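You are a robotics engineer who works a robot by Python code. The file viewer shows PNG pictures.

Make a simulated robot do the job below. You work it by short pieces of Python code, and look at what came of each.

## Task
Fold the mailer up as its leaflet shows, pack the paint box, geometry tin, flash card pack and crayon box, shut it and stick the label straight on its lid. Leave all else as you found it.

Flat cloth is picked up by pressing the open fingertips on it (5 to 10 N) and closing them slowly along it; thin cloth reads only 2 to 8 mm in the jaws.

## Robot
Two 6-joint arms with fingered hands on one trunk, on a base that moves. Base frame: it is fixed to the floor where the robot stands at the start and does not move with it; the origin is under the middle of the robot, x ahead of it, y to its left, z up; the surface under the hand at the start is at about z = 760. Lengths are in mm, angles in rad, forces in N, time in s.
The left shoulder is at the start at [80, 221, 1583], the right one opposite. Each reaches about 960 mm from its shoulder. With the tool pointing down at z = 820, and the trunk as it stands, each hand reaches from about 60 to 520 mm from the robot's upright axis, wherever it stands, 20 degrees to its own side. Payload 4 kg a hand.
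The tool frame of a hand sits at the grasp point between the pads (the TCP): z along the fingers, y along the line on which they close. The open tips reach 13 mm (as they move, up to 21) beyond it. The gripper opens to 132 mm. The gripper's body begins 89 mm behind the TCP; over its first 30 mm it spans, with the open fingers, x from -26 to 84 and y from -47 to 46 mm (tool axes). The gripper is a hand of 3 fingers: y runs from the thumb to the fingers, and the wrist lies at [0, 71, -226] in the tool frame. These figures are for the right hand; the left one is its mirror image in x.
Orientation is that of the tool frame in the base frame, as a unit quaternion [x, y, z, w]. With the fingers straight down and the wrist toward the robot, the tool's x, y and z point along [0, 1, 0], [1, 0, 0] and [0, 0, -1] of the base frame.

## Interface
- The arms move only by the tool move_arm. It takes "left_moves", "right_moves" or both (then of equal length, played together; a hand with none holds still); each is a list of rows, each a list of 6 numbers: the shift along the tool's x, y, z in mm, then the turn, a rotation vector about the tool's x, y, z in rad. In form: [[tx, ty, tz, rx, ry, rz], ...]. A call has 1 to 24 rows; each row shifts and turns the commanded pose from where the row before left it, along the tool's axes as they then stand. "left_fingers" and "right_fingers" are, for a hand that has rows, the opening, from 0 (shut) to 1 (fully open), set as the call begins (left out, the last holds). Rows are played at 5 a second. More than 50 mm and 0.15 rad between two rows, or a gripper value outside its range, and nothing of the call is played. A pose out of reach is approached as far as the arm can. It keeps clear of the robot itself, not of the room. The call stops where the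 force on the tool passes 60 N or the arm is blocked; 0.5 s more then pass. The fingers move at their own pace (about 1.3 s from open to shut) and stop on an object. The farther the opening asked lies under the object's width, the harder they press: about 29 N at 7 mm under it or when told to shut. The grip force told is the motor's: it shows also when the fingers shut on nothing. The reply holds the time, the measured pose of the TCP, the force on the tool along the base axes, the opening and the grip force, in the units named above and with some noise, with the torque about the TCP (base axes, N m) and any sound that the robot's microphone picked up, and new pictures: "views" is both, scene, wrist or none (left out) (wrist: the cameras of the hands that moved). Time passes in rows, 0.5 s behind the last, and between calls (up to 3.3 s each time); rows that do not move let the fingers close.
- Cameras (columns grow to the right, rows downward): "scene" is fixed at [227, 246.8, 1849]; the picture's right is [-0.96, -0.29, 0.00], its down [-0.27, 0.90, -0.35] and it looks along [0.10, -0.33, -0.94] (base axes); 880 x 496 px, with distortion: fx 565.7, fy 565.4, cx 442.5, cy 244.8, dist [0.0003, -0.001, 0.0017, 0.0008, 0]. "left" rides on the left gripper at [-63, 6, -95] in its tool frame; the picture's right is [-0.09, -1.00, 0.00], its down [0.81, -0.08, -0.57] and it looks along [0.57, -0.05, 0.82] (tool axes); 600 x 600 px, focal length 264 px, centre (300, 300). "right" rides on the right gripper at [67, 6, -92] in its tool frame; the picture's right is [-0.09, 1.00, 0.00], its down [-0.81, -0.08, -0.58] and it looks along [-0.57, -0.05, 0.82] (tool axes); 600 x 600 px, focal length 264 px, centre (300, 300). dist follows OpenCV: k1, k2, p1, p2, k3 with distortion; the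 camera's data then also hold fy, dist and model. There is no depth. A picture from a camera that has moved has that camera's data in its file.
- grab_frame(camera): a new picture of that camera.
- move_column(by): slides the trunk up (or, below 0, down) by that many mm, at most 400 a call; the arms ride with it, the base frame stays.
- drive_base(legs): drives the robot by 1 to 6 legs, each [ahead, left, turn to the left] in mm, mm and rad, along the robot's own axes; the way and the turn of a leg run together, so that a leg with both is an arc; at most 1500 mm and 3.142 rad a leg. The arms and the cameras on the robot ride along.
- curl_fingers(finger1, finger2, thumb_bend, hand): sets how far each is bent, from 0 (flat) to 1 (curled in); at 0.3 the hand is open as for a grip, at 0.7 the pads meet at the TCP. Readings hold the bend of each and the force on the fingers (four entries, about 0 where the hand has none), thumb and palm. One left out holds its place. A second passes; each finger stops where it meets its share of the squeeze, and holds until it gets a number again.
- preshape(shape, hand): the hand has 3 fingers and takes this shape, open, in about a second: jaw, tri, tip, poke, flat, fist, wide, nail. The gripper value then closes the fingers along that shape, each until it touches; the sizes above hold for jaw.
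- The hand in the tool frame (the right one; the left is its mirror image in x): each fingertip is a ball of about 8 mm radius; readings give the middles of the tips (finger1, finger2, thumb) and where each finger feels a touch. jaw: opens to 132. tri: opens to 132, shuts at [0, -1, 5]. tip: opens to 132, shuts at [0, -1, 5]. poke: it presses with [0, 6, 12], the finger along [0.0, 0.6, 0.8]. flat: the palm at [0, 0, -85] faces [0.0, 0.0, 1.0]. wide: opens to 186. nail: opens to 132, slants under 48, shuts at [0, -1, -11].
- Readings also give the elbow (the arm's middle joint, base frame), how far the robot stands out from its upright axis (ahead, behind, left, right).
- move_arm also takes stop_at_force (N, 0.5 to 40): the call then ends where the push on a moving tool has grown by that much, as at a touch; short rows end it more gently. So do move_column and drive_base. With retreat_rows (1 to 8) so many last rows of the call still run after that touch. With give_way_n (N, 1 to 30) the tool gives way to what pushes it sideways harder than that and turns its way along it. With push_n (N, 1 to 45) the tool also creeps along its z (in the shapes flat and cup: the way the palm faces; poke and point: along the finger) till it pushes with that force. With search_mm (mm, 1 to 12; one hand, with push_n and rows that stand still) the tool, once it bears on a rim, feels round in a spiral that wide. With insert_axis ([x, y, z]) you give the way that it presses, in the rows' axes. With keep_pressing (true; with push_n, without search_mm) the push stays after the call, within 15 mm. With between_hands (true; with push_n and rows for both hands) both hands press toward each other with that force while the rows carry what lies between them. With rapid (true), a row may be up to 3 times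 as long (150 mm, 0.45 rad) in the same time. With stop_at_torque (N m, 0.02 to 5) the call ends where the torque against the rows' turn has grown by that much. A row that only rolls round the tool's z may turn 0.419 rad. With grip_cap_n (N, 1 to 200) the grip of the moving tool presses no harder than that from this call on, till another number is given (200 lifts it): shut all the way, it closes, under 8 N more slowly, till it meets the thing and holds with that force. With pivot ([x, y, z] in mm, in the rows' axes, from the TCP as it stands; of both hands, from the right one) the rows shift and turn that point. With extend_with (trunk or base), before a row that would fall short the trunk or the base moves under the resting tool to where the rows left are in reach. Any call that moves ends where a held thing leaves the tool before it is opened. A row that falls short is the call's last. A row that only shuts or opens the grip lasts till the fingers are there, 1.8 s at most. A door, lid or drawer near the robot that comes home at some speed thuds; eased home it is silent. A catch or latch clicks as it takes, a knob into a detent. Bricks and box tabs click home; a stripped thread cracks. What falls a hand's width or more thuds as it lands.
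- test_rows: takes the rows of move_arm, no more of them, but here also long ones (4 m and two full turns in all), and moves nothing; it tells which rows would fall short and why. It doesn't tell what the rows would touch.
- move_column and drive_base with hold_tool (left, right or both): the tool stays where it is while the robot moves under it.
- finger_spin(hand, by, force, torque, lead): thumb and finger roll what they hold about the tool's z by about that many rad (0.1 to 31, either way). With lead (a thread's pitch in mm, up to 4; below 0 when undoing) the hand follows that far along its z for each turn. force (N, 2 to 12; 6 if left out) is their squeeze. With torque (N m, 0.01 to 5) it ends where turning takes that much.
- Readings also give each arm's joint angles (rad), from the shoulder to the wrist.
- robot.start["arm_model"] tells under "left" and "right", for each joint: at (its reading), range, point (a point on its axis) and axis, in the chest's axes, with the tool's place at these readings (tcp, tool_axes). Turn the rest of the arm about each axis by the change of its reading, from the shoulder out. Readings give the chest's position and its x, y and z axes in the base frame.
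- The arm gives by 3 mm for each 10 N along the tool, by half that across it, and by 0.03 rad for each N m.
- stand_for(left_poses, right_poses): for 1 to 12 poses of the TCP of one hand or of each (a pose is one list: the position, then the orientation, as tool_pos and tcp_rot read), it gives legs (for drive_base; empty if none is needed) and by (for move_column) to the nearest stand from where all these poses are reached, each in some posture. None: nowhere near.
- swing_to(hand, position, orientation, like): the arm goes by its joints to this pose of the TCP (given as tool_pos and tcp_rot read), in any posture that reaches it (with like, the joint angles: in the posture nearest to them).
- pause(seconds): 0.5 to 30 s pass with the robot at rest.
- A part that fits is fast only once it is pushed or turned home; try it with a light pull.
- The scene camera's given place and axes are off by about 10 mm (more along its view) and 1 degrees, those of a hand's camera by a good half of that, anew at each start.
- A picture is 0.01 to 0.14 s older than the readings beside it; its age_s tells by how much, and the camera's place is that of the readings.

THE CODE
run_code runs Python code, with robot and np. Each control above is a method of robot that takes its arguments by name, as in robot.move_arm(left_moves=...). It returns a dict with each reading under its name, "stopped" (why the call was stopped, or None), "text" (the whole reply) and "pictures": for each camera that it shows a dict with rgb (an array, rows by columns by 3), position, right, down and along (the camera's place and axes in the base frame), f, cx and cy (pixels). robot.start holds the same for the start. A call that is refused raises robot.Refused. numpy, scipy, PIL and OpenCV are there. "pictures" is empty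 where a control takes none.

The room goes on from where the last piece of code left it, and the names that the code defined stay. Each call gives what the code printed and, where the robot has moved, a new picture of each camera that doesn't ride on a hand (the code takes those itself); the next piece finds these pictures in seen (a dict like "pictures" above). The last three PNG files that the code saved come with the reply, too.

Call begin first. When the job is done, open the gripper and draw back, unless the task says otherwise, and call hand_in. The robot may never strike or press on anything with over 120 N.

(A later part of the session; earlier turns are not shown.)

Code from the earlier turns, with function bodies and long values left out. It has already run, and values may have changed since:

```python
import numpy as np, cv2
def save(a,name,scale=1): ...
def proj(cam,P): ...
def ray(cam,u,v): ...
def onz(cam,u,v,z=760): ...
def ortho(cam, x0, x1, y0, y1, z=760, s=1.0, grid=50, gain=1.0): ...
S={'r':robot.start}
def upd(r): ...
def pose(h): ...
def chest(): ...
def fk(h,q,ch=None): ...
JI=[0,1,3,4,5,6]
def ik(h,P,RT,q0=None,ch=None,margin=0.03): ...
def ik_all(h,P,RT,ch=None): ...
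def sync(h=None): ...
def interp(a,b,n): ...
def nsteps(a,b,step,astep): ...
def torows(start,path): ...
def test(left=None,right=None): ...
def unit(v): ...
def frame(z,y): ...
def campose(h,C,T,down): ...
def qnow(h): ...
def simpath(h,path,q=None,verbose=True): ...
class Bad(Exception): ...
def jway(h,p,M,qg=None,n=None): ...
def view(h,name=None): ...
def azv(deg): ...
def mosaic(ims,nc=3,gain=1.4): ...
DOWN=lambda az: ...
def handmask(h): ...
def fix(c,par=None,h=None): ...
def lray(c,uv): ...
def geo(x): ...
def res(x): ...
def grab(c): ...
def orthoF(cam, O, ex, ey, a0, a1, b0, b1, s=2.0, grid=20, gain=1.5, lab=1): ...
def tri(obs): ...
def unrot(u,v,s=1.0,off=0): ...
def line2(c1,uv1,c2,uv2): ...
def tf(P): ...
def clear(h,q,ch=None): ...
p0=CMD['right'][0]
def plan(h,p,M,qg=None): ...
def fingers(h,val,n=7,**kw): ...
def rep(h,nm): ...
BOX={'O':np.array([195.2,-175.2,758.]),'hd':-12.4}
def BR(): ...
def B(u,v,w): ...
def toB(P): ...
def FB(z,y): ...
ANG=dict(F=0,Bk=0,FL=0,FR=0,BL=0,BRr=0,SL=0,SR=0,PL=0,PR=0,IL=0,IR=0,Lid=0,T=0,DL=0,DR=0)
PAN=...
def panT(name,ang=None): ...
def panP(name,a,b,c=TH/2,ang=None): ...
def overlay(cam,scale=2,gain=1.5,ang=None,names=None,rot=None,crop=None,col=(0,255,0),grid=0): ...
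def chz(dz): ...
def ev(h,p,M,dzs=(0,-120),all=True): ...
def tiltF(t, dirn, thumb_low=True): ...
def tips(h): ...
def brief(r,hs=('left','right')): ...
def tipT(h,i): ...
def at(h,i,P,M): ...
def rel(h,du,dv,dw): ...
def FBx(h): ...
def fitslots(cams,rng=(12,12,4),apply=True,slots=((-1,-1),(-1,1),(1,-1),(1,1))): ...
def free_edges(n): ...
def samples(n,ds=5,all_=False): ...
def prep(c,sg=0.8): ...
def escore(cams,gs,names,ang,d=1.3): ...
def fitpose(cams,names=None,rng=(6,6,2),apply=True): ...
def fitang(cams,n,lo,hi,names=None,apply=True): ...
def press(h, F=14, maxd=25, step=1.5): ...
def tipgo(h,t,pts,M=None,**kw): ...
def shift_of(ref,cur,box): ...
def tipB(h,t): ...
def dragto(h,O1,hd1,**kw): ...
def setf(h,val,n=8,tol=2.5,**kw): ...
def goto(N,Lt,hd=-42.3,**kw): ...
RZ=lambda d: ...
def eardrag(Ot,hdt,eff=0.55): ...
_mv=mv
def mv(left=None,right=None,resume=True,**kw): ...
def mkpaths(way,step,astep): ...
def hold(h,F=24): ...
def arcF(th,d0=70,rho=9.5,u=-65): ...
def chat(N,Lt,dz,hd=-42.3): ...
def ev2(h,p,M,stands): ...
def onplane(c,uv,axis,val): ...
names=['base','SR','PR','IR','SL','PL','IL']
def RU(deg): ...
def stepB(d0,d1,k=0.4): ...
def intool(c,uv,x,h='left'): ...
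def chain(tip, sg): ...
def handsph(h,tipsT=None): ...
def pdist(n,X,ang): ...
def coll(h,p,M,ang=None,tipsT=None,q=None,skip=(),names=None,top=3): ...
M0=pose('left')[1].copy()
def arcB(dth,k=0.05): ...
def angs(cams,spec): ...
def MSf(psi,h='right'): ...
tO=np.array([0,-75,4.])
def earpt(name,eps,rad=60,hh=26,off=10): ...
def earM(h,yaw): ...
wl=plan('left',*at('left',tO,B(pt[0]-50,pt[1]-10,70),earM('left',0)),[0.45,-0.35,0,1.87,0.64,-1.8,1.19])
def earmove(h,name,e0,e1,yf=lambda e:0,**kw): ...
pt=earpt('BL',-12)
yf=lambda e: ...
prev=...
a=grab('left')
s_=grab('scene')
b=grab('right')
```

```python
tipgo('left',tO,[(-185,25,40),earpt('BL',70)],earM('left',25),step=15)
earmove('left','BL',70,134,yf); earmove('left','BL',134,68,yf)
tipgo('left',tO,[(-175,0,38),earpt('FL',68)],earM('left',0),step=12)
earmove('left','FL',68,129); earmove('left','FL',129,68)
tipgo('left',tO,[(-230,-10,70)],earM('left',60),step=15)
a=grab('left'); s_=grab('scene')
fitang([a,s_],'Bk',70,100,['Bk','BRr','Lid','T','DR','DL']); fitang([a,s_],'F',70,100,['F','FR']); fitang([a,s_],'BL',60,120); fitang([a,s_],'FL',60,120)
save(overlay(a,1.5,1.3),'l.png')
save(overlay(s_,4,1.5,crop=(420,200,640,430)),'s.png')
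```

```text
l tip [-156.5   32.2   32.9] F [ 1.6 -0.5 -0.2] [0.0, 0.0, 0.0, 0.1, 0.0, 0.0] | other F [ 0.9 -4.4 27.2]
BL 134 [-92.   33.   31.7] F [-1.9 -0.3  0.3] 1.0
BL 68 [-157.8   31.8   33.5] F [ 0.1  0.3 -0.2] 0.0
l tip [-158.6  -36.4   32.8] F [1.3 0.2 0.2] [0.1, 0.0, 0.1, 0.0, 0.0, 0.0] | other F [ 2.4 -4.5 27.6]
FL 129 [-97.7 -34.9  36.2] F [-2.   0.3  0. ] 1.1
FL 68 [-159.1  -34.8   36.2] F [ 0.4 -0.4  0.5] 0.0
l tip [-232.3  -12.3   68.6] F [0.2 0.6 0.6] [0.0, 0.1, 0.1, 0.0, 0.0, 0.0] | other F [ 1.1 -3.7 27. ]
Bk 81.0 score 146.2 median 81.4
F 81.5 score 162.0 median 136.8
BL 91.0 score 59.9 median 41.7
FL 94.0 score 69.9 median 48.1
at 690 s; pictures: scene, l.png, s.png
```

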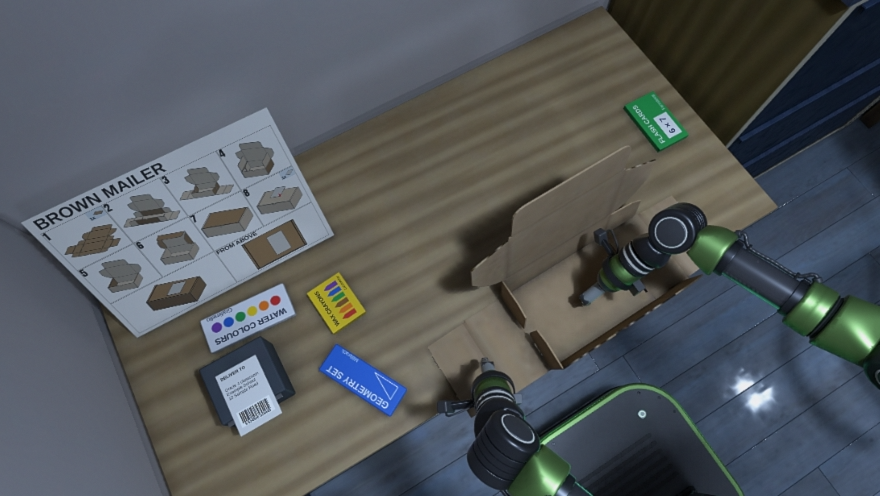

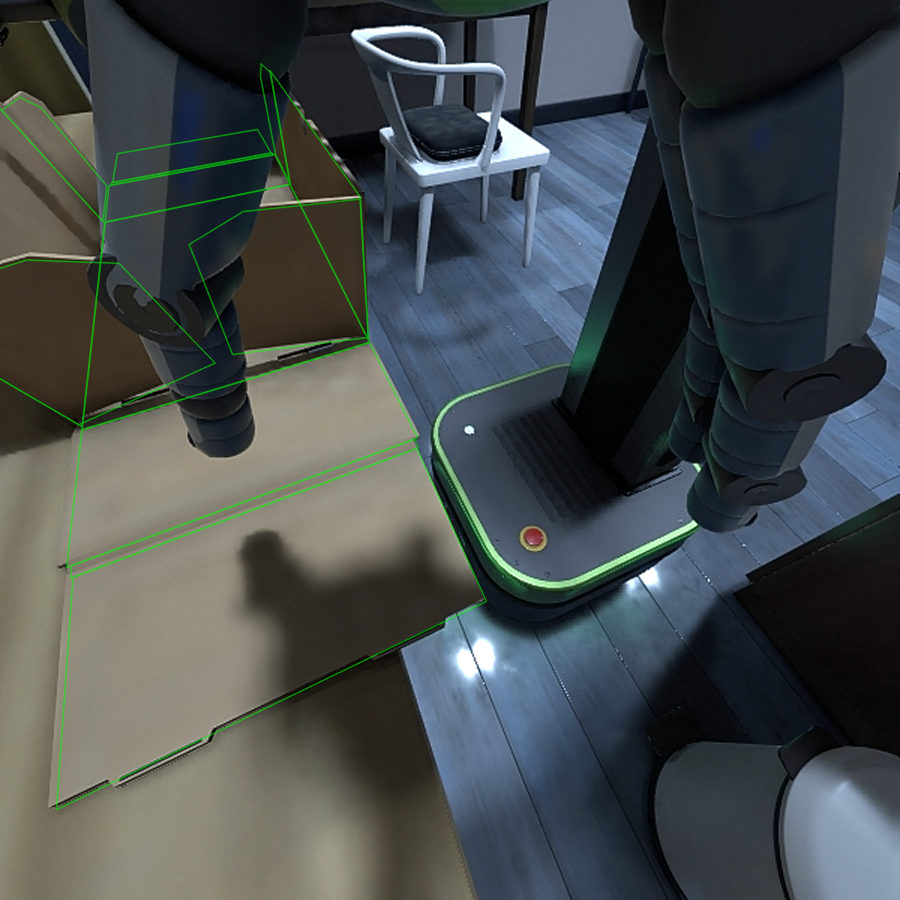

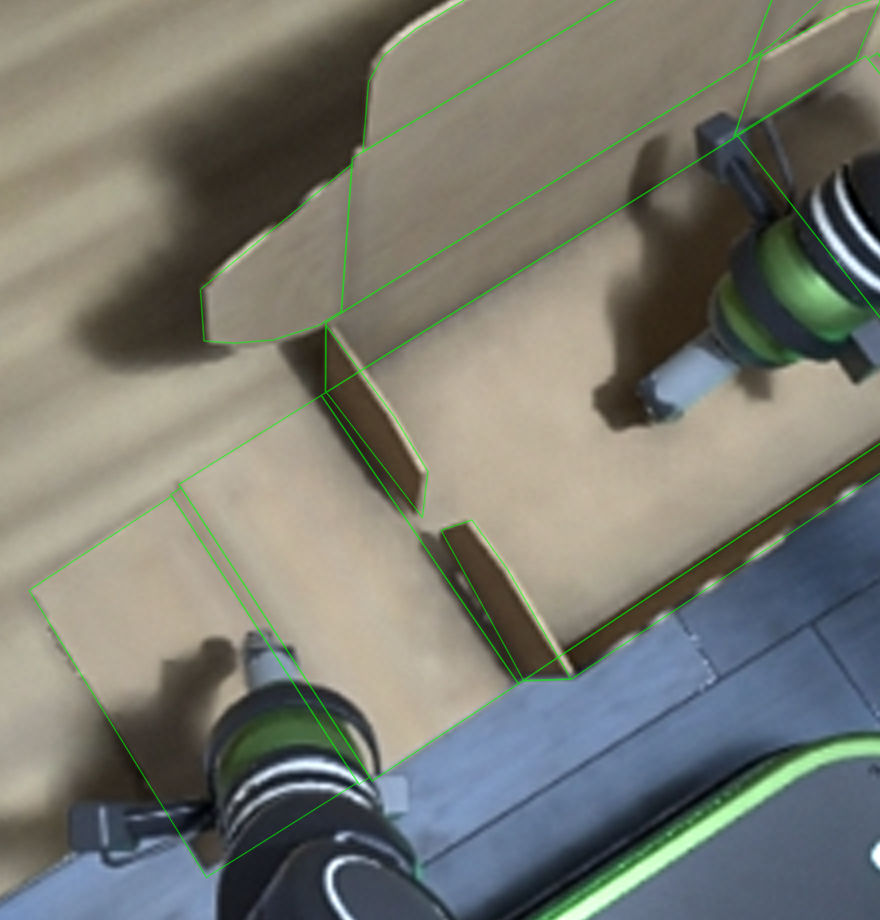

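```python
def unpress(h,up=115):
    mv(**{h:[rel(h,0,0,16)]},step=5,quiet=True,rs=False); sync(h)
    c=toB(pose(h)[0]); mv(**{h:[B(c[0],c[1],up)]},step=20,quiet=True)
def holdat(h,u,v,F=28,op=0.58,M=None):
    M=earM(h,0) if M is None else M
    c=toB(pose(h)[0])
    mv(**{h:[B(c[0],c[1],max(c[2],125)),(B(u,v,125),M)],h[0]+'f':op},step=30,quiet=True); setf(h,op,n=2)
    mv(**{h:[(B(u,v,29),M)]},step=20,quiet=True,still=2)
    press(h,8); hold(h,F)
unpress('right',125)
pt=earpt('FR',-12)
mv(right=[at('right',tO,B(pt[0]+30,pt[1]-25,125),earM('right',0))],rf=1.0,step=30,quiet=True)
holdat('left',-50,-14)
a=grab('left'); b=grab('right'); s_=grab('scene')
fitpose([a,b,s_],names,rng=(3,3,1)); fitang([a,b,s_],'F',70,100,['F','FR'])
pt=earpt('FR',-12)
tipgo('right',tO,[(pt[0]+10,pt[1]-15,60),(pt[0],pt[1]-6,26)],earM('right',0),step=20)
prev=-12
for e in [20,60,100,126]:
    f=earmove('right','FR',prev,e); prev=e
    if f>6: break
earmove('right','FR',prev,65)
tipgo('right',tO,[(230,-10,70)],earM('right',60),step=15)
b=grab('right'); s_=grab('scene'); ANG['FR']=88
fitang([b,s_],'FR',60,120)
save(overlay(b,1.5,1.1),'l.png')
save(overlay(s_,4,1.5,crop=(520,150,760,380)),'s.png')
```

```text
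fingers left 76.7 0.1 [0.1, 0.1, 0.0, 0.0, 0.0, 0.0]
press left [-49.  -12.7  18.1] [ 0.2 -2.5  9. ] [2.5, 3.1, 0.1, 0.0, 4.0, 0.1]
l B [-48.2 -13.6  17. ] err [0. 0. 0.] F [-3.6 -5.  27.4] open 75.0 ff [7.1, 6.6, 0.0, 0.1, 13.4, 0.0] q [-0.29 -0.01  1.38  0.7  -1.22  1.68]
pose fit [2.02 1.4  0.08] [ 57.  -95.8 759. ] -41.46
F 82.0 score 146.7 median 125.1
r tip [ 180.4 -110.1   25.9] F [0.4 0.2 0.4] [0.0, 0.1, 0.1, 0.0, 0.0, 0.0] | other F [-4.9 -4.6 27.7]
FR 20 [183.8 -71.5  28.8] F [-0.4 -1.7 -0.5] 1.2
FR 60 [161.6 -34.3  33. ] F [ 0.  -1.7 -0.8] 1.0
FR 100 [124.4 -22.3  35.7] F [ 1.  -0.5  0. ] 0.9
FR 126 [ 96.1 -28.7  34.7] F [ 1.2  0.6 -0.4] 1.0
FR 65 [158.5 -32.3  33.8] F [ 0.5 -0.2 -0.2] 0.0
r tip [229.1 -10.1  69.7] F [ 0.3 -0.3  0. ] [0.1, 0.1, 0.0, 0.0, 0.0, 0.0] | other F [-2.3 -4.3 26.8]
FR 89.0 score 70.4 median 44.6
at 722 s; pictures: scene, l.png, s.png
```

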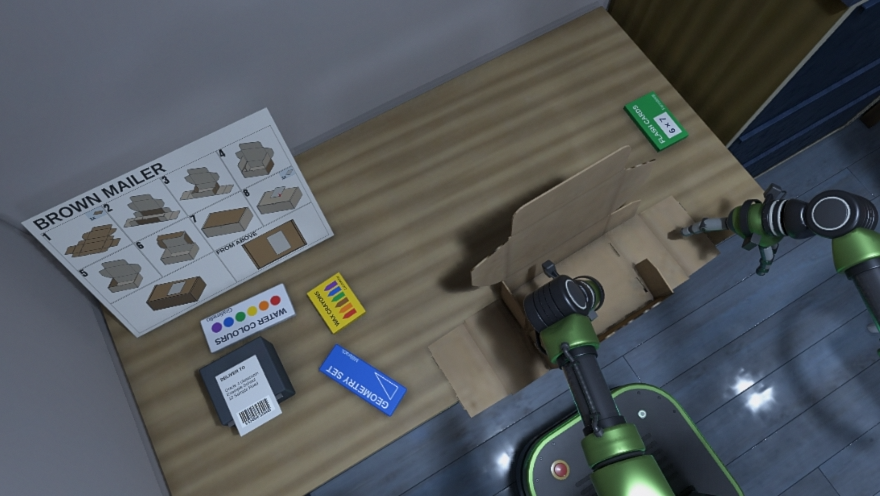

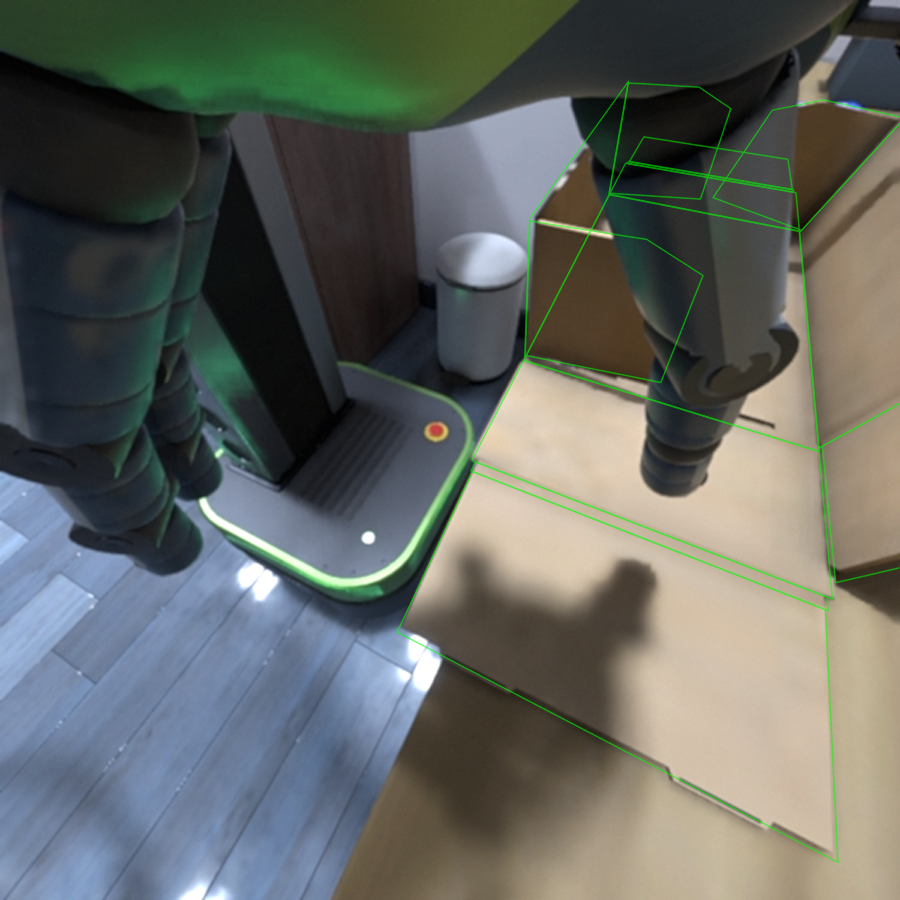

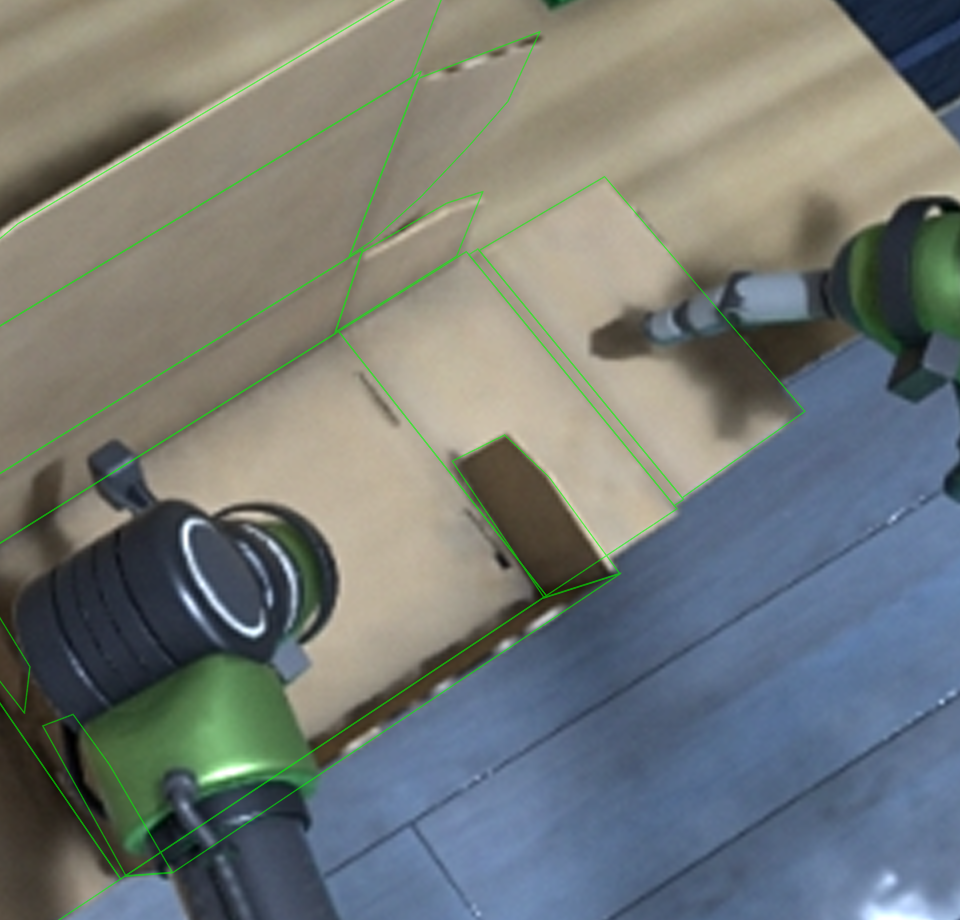

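```python
pt=earpt('BRr',-12); print(pt)
tipgo('right',tO,[(232,45,45),(232,pt[1]+4,45),(pt[0],pt[1]+4,40),(pt[0],pt[1]+2,27)],earM('right',0),step=15)
prev=-12
for e in [20,60,100,131]:
    f=earmove('right','BRr',prev,e,yf); prev=e
    if f>6: break
earmove('right','BRr',prev,68,yf)
tipgo('right',tO,[(235,-20,70)],earM('right',45),step=15)
b=grab('right'); s_=grab('scene'); ANG['BRr']=88
fitang([b,s_],'Bk',70,100,['Bk','Lid','T','DR','DL']); fitang([b,s_],'BRr',60,120); fitang([b,s_],'FR',60,120)
save(overlay(b,1.5,1.1),'l.png')
save(overlay(s_,4,1.5,crop=(520,150,760,380)),'s.png')
```

```text
[182.10973914 108.04946307  23.19826364]
r tip [181.9 110.3  27.8] F [-0.4 -0.4 -0.1] [0.0, 0.1, 0.0, 0.1, 0.1, 0.1] | other F [-2.4 -5.9 28.5]
BRr 20 [185.1  75.5  27.3] F [ 0.   1.3 -0.5] 1.1
BRr 60 [163.7  37.9  34.4] F [ 1.3  0.3 -1. ] 0.9
BRr 100 [123.7  24.2  35.9] F [ 0.3 -0.4  0.8] 0.8
BRr 131 [93.7 33.  33.1] F [1.6 0.5 0.5] 1.2
BRr 68 [155.9  32.   35.9] F [ 0.2 -0.7 -0.8] 0.0
r tip [236.3 -18.1  69.4] F [-0.  -0.7 -0.1] [0.0, 0.0, 0.0, 0.0, 0.0, 0.0] | other F [-2.9 -4.6 27.8]
Bk 81.5 score 100.8 median 42.4
BRr 93.0 score 66.0 median 31.0
FR 90.0 score 63.9 median 35.3
at 743 s; pictures: scene, l.png, s.png
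```

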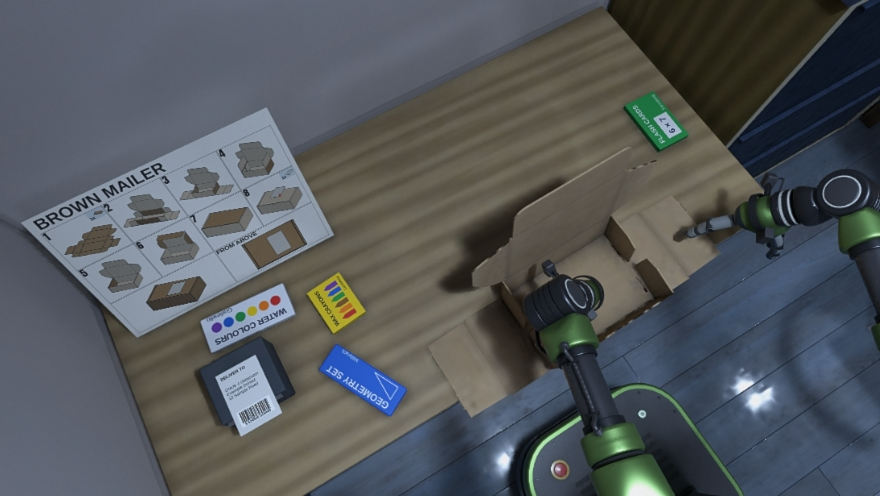

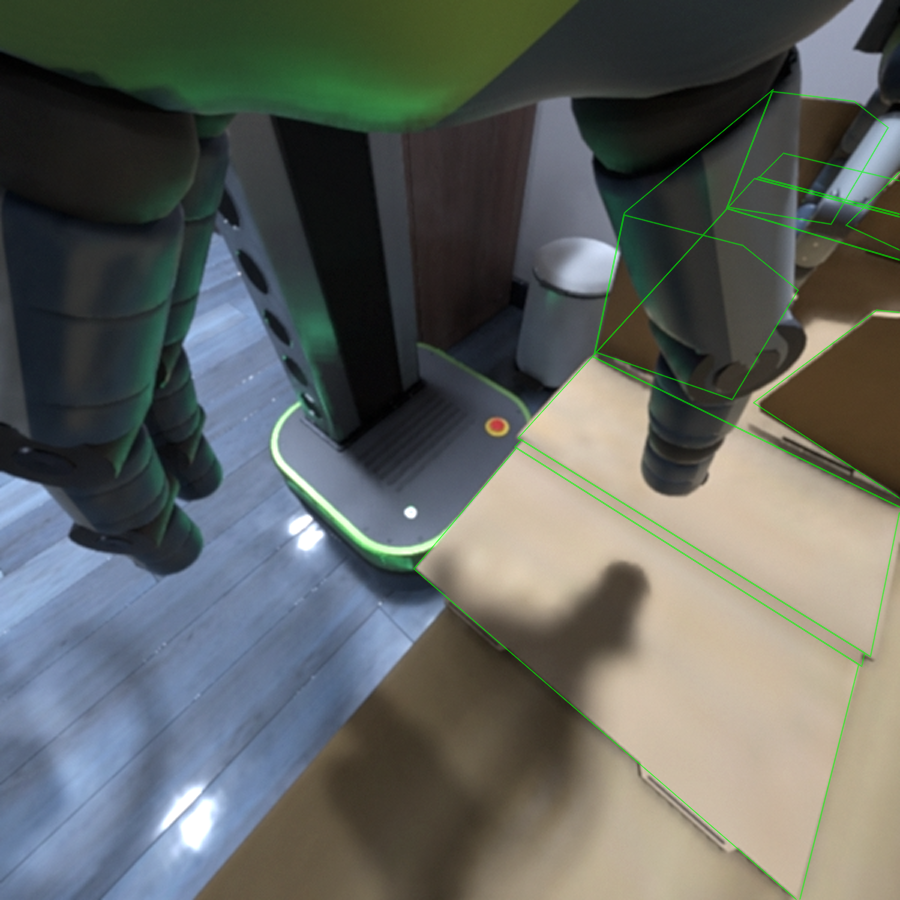

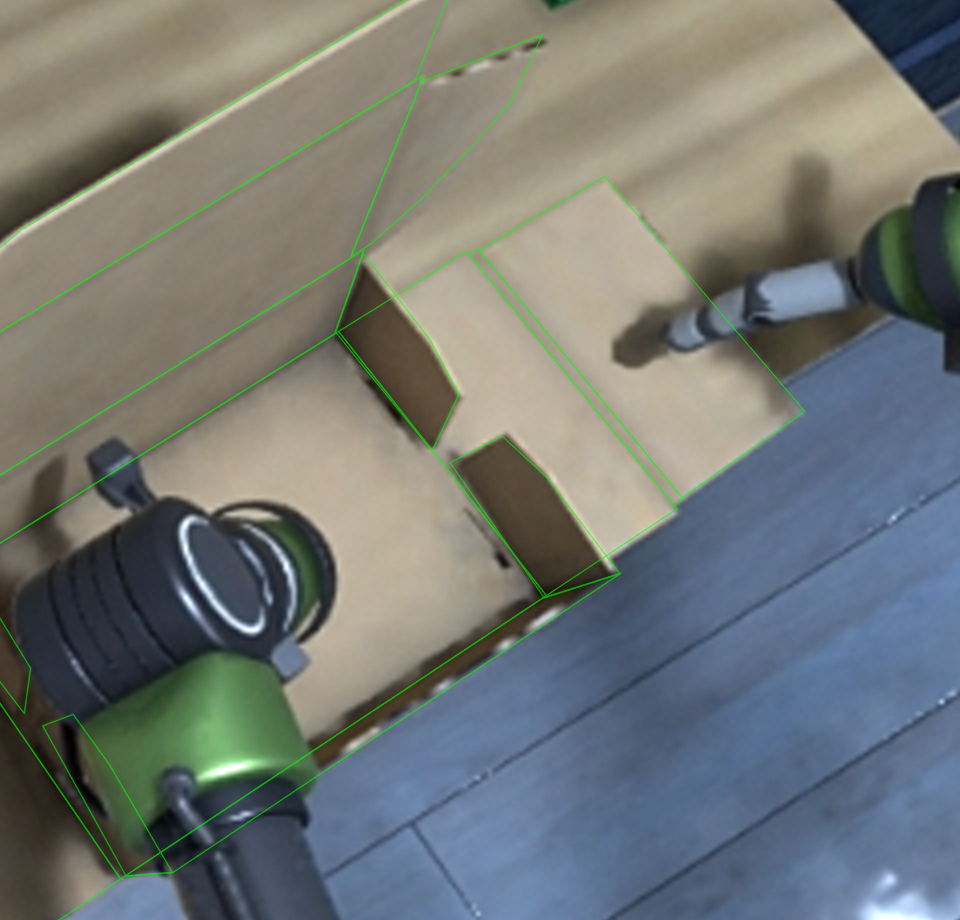

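```python
print('edge',onplane(b,unrot(445,607,1.5),2,0).round(1),onplane(b,unrot(200,895,1.5),2,0).round(1))
SG={'right':1,'left':-1}; KK={'right':'R','left':'L'}
def sideang(h,sig,io): k=KK[h]; return dict(ANG,**{'S'+k:sig,'P'+k:io/2,'I'+k:io/2})
def sidept(h,sig,io,d,v,off):
    return toB(panP('I'+KK[h],SG[h]*(217+d),v,1-off,sideang(h,sig,io)))
def scoopM(h,tilt,yaw=0): return tiltF(tilt,(-SG[h]*np.cos(np.radians(yaw)),np.sin(np.radians(yaw))))
tS=np.array([0,-12.5,3.6]); SCO=[[12,93,-5],[-12,93,-5],list(tS)]
def ph1(h,sig,d0=65,v=-62):
    io=min(15,sig*0.6); d=d0-8*np.radians(sig+io)
    return at(h,tS,B(*sidept(h,sig,io,d,v,9.5)),scoopM(h,38,15)),io
def ph2(h,beta,v=-5):
    # returns pose, tip-to-tip distance
    d=60 if beta<140 else 60-(beta-140)*0.1
    f=sidept(h,90,beta,d,v,10.3); f[0]*=SG[h]
    wt=np.interp(beta,[0,90,135,160,180],[62,62,48,33,29]); t=np.array([138.3,v,wt])
    D=np.linalg.norm(f-t); y=(f-t)/D; z=np.array([-y[2],0,y[0]]) 
    c=(f+t)/2-z*4.5; m=np.array([SG[h],1,1])
    return (B(*(c*m)),FB(z*m,y*m)),D,np.degrees(np.arctan2(-z[0],-z[2]))
allp=[n for n in PAN if n!='base']
def elb(h,q): return ((fk(h,q)[2][3]-chest()[0])@chest()[1])[:2].round()
h='right'; q=[0,0,0,1.5,-0.3,-1.5,-1.5]
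for sig in (0,30,60,90):
    (p,M),io=ph1(h,sig); q,e,_=ik(h,p,M,q); print(sig,toB(p).round(),coll(h,p,M,sideang(h,sig,io),SCO,q,skip=('th_9','th_8'),names=allp,top=2),q[JI].round(2),round(e),elb(h,q),round(clear(h,q)[0]))
for beta in (15,40,60,90,110,135,160,180):
    (p,M),D,tl=ph2(h,beta); q,e,_=ik(h,p,M,q); tt=[[12,D/2,5],[-12,D/2,5],[0,-D/2,4]]
    print(beta,toB(p).round(),round(D),round(tl),coll(h,p,M,sideang(h,90,beta),tt,q,skip=('th_9','f1_9','f2_9'),names=allp,top=2),q[JI].round(2),round(e),elb(h,q),round(np.linalg.norm(fk(h,q)[2][5]-fk('left',qnow('left'))[2][5])))
```

```text
edge [302.3 -56.1   0. ] [411.3 -59.6   0. ]
0 [275. -60.   2.] [(-4, 'IR', 'th_7'), (50, 'table', 'palm')] [ 0.44 -0.1   1.41 -0.04 -1.31 -1.76] 0 [  78. -222.] 35
30 [246. -60.  91.] [(10, 'IR', 'th_7'), (71, 'PR', 'th_7')] [ 0.36 -0.19  1.76 -0.04 -1.57 -1.68] 0 [  47. -210.] 124
60 [188. -60. 139.] [(18, 'IR', 'th_7'), (62, 'PR', 'th_7')] [ 0.17 -0.23  1.94 -0.04 -1.71 -1.5 ] 0 [  28. -213.] 172
90 [116. -60. 152.] [(21, 'IR', 'th_7'), (49, 'PR', 'th_7')] [-0.07 -0.25  1.99 -0.03 -1.76 -1.26] 0 [  23. -225.] 184
15 [134.  -5. 107.] 90 79 [(11, 'IR', 'f2_8'), (12, 'SR', 'th_8')] [ 0.33  0.09  1.18  0.64 -1.55 -2.02] 0 [ 145. -244.] 464
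40 [121.  -5. 104.] 91 62 [(11, 'IR', 'f2_8'), (12, 'SR', 'th_8')] [ 0.18 -0.    1.46  0.37 -1.54 -1.8 ] 0 [ 114. -228.] 407
60 [112.  -5.  98.] 89 48 [(11, 'IR', 'f2_8'), (11, 'SR', 'th_8')] [ 0.03 -0.04  1.58  0.13 -1.55 -1.62] 0 [ 102. -222.] 356
90 [103.  -5.  84.] 83 26 [(9, 'SR', 'th_8'), (11, 'IR', 'f2_8')] [-0.22 -0.02  1.61 -0.24 -1.64 -1.38] 0 [ 107. -215.] 269
110 [102.  -5.  71.] 78 15 [(7, 'SR', 'th_8'), (11, 'FR', 'th_8')] [-0.33  0.01  1.54 -0.41 -1.69 -1.28] 0 [ 118. -208.] 223
135 [106.  -5.  54.] 66 3 [(6, 'SR', 'th_8'), (9, 'FR', 'th_8')] [-0.44  0.07  1.4  -0.59 -1.75 -1.17] 0 [ 136. -194.] 170
160 [116.  -5.  38.] 46 1 [(7, 'SR', 'th_8'), (9, 'FR', 'th_8')] [-0.44  0.08  1.34 -0.61 -1.71 -1.15] 0 [ 138. -193.] 171
180 [125.  -5.  33.] 27 -2 [(7, 'BRr', 'f2_8'), (7, 'IR', 'f2_8')] [-0.45  0.09  1.3  -0.66 -1.71 -1.13] 0 [ 142. -190.] 166
at 743 s; pictures: none, as the robot has not moved
```

```python
import inspect
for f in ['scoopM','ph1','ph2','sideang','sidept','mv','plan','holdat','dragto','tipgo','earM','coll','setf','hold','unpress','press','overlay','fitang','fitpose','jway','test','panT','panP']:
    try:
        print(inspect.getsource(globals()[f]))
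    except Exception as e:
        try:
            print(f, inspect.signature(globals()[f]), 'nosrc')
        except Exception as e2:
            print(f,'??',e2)
print(BOX, ANG)
print(tS, SCO, tO)
```

```text
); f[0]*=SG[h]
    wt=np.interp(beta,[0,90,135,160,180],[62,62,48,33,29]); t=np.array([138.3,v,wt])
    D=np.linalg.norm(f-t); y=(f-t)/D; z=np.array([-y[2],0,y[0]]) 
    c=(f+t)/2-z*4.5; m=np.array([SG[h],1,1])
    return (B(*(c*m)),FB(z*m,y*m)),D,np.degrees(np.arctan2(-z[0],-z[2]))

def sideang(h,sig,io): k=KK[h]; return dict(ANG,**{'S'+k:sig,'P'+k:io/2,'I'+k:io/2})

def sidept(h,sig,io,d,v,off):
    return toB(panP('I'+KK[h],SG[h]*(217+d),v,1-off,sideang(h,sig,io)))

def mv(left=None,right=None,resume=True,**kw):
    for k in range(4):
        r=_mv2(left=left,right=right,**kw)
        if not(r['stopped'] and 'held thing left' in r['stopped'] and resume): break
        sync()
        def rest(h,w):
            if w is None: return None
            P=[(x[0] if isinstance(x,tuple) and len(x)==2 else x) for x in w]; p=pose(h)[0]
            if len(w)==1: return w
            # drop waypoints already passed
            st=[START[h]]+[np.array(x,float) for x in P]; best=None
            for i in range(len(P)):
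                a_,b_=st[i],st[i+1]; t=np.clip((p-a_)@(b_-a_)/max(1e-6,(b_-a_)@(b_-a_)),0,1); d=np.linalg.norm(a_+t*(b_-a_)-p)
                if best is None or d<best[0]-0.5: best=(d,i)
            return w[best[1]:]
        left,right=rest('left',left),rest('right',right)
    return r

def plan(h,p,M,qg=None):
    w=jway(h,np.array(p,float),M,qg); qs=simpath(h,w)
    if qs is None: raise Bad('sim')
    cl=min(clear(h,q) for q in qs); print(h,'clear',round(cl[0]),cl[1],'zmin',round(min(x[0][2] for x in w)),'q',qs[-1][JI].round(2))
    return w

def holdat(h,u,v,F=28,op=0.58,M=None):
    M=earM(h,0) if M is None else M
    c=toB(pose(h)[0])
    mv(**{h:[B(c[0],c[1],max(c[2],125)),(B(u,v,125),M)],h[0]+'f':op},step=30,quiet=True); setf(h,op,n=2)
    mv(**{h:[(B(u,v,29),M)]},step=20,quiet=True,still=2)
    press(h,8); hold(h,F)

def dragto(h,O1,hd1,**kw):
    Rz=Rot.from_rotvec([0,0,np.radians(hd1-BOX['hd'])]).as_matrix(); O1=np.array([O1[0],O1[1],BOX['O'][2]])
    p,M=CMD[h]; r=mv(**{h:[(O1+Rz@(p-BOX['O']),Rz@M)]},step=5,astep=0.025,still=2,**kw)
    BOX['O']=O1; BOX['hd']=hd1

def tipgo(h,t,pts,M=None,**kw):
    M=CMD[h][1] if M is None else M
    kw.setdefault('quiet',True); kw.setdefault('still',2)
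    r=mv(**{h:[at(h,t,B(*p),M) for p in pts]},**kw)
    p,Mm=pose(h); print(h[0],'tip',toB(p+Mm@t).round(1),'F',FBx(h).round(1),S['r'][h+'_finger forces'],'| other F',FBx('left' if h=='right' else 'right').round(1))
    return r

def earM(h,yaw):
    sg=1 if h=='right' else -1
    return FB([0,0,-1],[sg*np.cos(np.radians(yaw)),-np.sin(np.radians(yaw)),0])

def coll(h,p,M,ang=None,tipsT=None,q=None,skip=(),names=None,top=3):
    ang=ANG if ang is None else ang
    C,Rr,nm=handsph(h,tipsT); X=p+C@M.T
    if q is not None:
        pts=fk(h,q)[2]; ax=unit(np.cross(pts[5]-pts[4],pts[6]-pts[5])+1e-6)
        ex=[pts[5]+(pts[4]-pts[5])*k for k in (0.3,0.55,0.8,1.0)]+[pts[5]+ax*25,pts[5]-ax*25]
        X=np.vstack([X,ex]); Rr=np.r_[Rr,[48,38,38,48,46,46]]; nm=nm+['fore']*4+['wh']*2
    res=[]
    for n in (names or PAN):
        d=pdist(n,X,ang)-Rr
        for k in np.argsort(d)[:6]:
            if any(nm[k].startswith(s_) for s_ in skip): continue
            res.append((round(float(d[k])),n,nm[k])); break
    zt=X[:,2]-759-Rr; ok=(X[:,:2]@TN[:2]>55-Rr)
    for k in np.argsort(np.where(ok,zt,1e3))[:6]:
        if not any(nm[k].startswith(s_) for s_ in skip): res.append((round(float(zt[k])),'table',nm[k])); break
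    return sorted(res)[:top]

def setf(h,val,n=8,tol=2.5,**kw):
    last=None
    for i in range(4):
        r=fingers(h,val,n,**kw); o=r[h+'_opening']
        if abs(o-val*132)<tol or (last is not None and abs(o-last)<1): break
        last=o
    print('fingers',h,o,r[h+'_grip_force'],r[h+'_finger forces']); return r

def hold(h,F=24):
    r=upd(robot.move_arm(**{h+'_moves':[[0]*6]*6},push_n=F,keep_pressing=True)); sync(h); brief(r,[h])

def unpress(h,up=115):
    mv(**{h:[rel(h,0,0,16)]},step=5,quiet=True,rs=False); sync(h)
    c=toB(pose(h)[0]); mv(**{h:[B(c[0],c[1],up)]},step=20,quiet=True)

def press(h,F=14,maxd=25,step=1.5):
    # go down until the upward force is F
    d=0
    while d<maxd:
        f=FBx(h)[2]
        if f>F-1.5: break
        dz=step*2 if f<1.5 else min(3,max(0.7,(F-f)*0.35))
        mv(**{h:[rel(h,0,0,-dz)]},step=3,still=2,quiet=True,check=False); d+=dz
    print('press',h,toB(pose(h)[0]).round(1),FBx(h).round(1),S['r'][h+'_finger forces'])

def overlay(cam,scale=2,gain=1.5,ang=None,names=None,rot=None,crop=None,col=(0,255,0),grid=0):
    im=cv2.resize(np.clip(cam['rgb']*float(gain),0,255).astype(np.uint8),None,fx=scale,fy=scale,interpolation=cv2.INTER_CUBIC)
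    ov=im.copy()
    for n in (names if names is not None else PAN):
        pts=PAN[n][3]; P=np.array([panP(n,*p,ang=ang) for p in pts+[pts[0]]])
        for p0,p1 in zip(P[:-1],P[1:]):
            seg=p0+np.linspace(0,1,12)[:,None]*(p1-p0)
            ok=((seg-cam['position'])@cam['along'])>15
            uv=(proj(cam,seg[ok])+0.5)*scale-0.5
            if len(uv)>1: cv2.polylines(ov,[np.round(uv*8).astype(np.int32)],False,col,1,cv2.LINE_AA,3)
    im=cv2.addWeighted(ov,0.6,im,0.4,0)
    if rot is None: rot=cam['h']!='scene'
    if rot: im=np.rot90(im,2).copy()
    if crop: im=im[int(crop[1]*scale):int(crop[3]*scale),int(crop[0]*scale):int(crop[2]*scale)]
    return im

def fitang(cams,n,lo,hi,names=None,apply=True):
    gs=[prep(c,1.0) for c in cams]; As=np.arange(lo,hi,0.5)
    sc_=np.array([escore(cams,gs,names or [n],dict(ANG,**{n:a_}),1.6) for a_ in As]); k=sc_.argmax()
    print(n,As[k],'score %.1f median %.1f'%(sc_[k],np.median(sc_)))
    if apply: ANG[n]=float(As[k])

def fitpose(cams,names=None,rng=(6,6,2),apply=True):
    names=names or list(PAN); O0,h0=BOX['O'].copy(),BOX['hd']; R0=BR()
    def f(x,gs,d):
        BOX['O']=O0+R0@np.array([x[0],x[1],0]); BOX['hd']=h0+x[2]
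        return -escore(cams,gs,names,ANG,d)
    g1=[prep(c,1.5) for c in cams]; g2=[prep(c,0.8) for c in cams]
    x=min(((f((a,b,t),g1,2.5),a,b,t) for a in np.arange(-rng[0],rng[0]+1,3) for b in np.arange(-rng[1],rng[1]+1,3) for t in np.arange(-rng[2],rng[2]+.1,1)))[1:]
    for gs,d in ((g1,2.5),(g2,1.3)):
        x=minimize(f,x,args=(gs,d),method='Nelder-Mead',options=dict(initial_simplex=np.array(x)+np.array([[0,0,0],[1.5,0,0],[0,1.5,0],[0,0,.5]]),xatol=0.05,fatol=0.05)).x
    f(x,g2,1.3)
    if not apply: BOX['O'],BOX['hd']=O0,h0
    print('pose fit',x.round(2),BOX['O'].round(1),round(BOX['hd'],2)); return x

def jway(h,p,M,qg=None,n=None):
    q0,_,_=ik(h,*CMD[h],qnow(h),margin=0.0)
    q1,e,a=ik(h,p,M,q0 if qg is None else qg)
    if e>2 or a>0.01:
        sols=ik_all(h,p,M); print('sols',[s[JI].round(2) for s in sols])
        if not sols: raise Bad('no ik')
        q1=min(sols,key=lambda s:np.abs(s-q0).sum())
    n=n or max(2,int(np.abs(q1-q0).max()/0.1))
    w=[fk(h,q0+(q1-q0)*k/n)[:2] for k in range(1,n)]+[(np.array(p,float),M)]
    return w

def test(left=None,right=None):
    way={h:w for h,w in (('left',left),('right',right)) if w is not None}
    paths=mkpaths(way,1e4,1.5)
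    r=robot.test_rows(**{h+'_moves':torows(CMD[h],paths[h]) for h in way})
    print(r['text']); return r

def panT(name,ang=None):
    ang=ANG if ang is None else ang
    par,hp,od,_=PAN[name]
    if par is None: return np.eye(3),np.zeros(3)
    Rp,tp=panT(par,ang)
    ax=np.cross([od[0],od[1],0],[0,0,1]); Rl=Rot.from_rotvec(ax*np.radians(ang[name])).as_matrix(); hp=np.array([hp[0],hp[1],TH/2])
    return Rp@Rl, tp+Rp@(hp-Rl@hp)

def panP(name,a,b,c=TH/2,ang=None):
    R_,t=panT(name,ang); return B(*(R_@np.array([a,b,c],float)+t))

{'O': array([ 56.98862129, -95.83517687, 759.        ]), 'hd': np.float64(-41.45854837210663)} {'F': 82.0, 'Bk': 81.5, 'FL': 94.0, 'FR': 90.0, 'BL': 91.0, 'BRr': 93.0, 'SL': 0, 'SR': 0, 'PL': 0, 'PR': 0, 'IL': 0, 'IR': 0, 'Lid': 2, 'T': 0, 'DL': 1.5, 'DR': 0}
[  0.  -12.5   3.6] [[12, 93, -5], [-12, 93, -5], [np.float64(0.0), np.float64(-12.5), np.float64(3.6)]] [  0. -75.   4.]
at 743 s; pictures: none, as the robot has not moved
```

```python
cs=grab('scene'); cr=grab('right'); cl=grab('left')
save('a',overlay(cs,2,1.3)); save('b',overlay(cr,1.6,1.3)); save('c',overlay(cl,1.6,1.3))
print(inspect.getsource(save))
```

```text
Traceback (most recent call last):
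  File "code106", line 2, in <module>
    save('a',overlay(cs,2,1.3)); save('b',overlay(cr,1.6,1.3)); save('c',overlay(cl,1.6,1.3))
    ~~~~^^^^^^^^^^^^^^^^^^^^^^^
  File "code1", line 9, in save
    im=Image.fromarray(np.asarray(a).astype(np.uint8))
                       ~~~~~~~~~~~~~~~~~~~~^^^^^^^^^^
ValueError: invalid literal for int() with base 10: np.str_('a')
at 743 s; pictures: none, as the robot has not moved
```

```python
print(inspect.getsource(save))
save(overlay(cs,2,1.3),'a'); save(overlay(cr,1.6,1.3),'b'); save(overlay(cl,1.6,1.3),'c')
```

```text
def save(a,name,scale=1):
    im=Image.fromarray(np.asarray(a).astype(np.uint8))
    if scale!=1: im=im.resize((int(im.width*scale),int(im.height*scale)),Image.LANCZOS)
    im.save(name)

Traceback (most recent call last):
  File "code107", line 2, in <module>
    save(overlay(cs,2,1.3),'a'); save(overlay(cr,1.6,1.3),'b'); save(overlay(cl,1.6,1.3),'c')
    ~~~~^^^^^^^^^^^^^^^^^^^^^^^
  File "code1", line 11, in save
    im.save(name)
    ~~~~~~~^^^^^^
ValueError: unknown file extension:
at 743 s; pictures: none, as the robot has not moved
```

```python
save(overlay(cs,2,1.3),'a.png'); save(overlay(cr,1.6,1.3),'b.png'); save(overlay(cl,1.6,1.3),'c.png')
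```

```text
at 743 s; pictures: a.png, b.png, c.png
```

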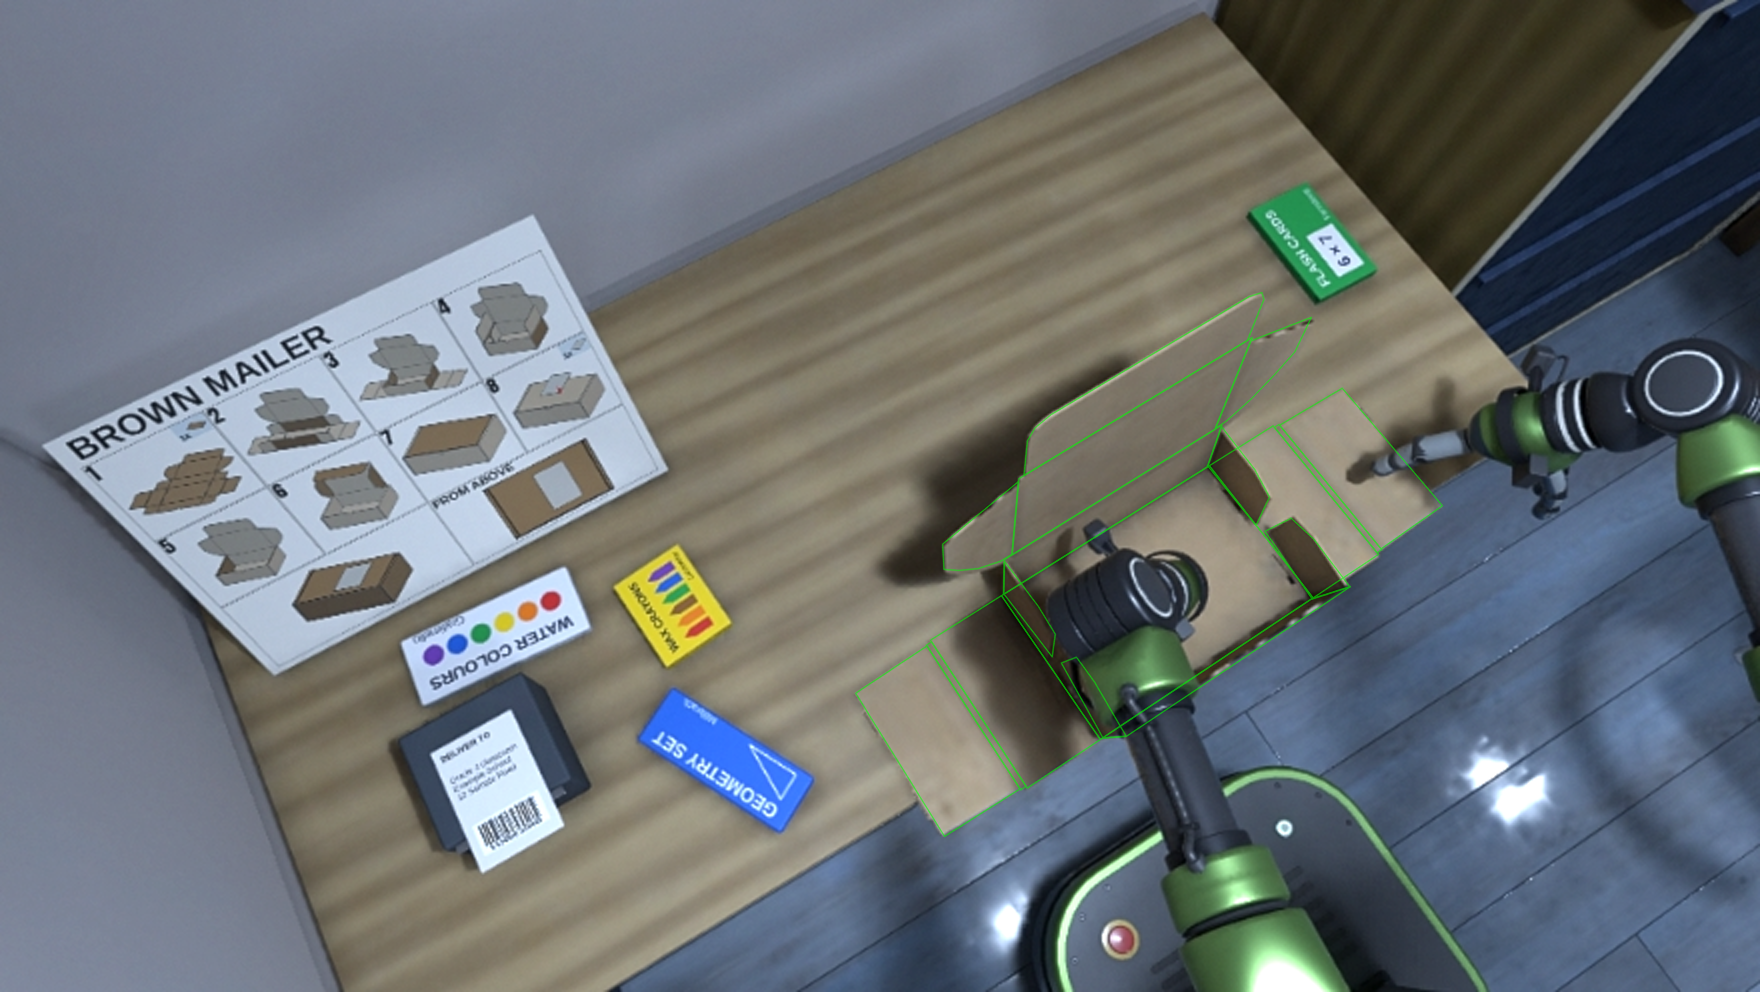

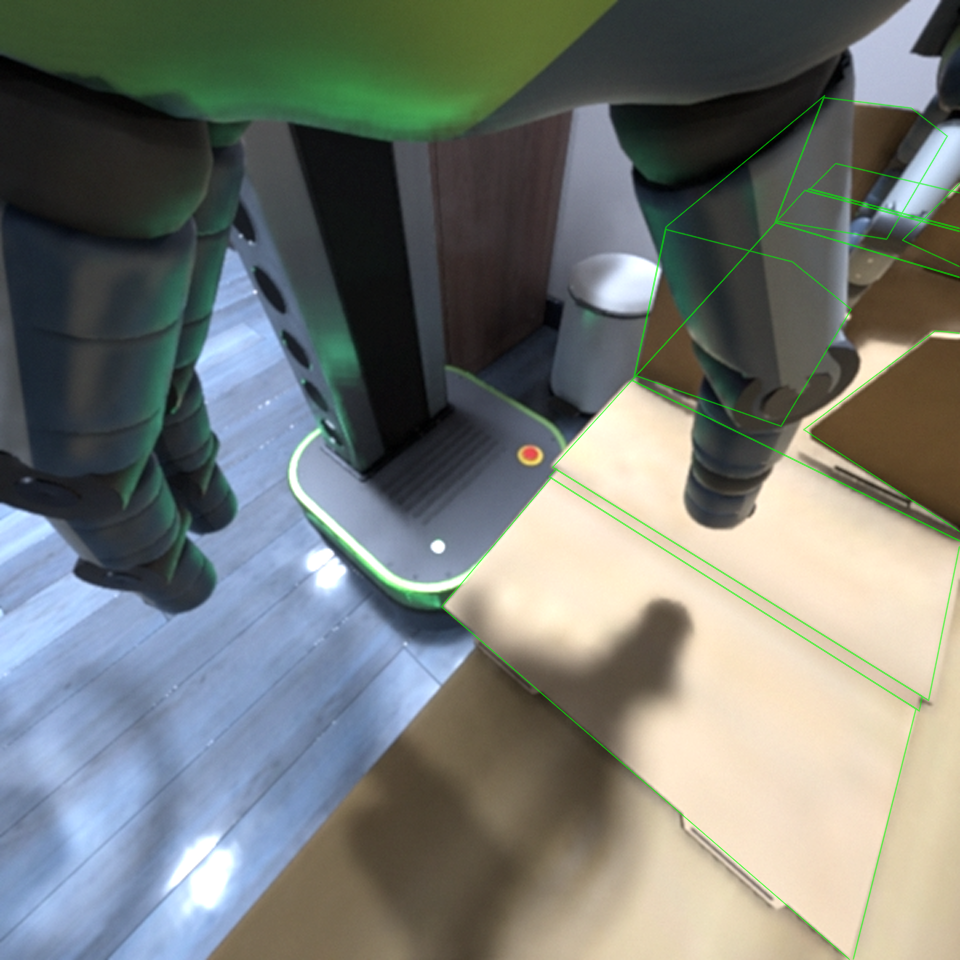

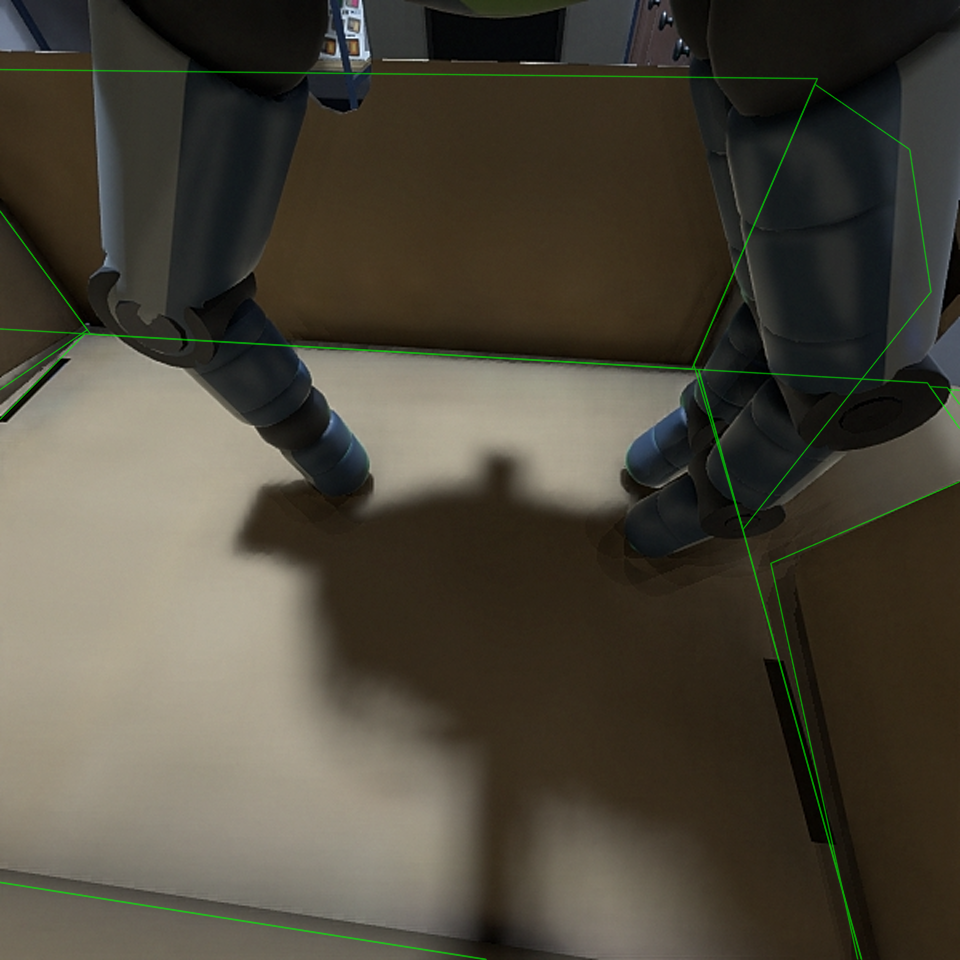

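```python
h='right'
print(qnow(h)[JI].round(2), JI)
# table edge in box coords from right camera
for uv in [(215,958),(350,790),(470,650)]:
    print(toB(onz(cr,unrot(uv[0],uv[1],1.6),759)).round(1))
(p0,M0),io=ph1(h,0,v=-70)
print(toB(p0),BR().T@M0)
sols=ik_all(h,p0,M0)
for s in sols: print(s[JI].round(2),clear(h,s))
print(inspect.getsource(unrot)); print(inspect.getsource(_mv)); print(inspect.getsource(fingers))
```

```text
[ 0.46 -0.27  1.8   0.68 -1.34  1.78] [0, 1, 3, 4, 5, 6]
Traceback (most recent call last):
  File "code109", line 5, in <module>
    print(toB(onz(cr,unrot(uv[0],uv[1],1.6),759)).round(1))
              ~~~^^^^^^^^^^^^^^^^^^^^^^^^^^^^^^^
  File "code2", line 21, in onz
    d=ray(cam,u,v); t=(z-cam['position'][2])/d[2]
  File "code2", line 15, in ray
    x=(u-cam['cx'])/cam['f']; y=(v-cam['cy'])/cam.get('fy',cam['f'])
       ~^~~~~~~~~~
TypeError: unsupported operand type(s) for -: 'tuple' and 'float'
at 743 s; pictures: none, as the robot has not moved
```

```python
for uv in [(215,958),(350,790),(470,650)]:
    print(toB(onz(cr,*unrot(uv[0],uv[1],1.6),759)).round(1))
(p0,M0),io=ph1(h,0,v=-70)
print(toB(p0),BR().T@M0)
sols=ik_all(h,p0,M0)
for s in sols: print(s[JI].round(2),clear(h,s))
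```

```text
[411.4 -58.7   0. ]
[362.7 -58.9   0. ]
[304.2 -56.9   0. ]
[274.62636072 -68.02423931   2.03260715] [[-2.58819045e-01 -7.61159938e-01 -5.94683319e-01]
 [-9.65925826e-01  2.03952191e-01  1.59344915e-01]
 [-2.77555756e-17  6.15661475e-01 -7.88010754e-01]]
[ 0.45 -0.12  1.43 -0.04 -1.31 -1.77] (np.float64(34.71416238235133), 'table4')
at 743 s; pictures: none, as the robot has not moved
```

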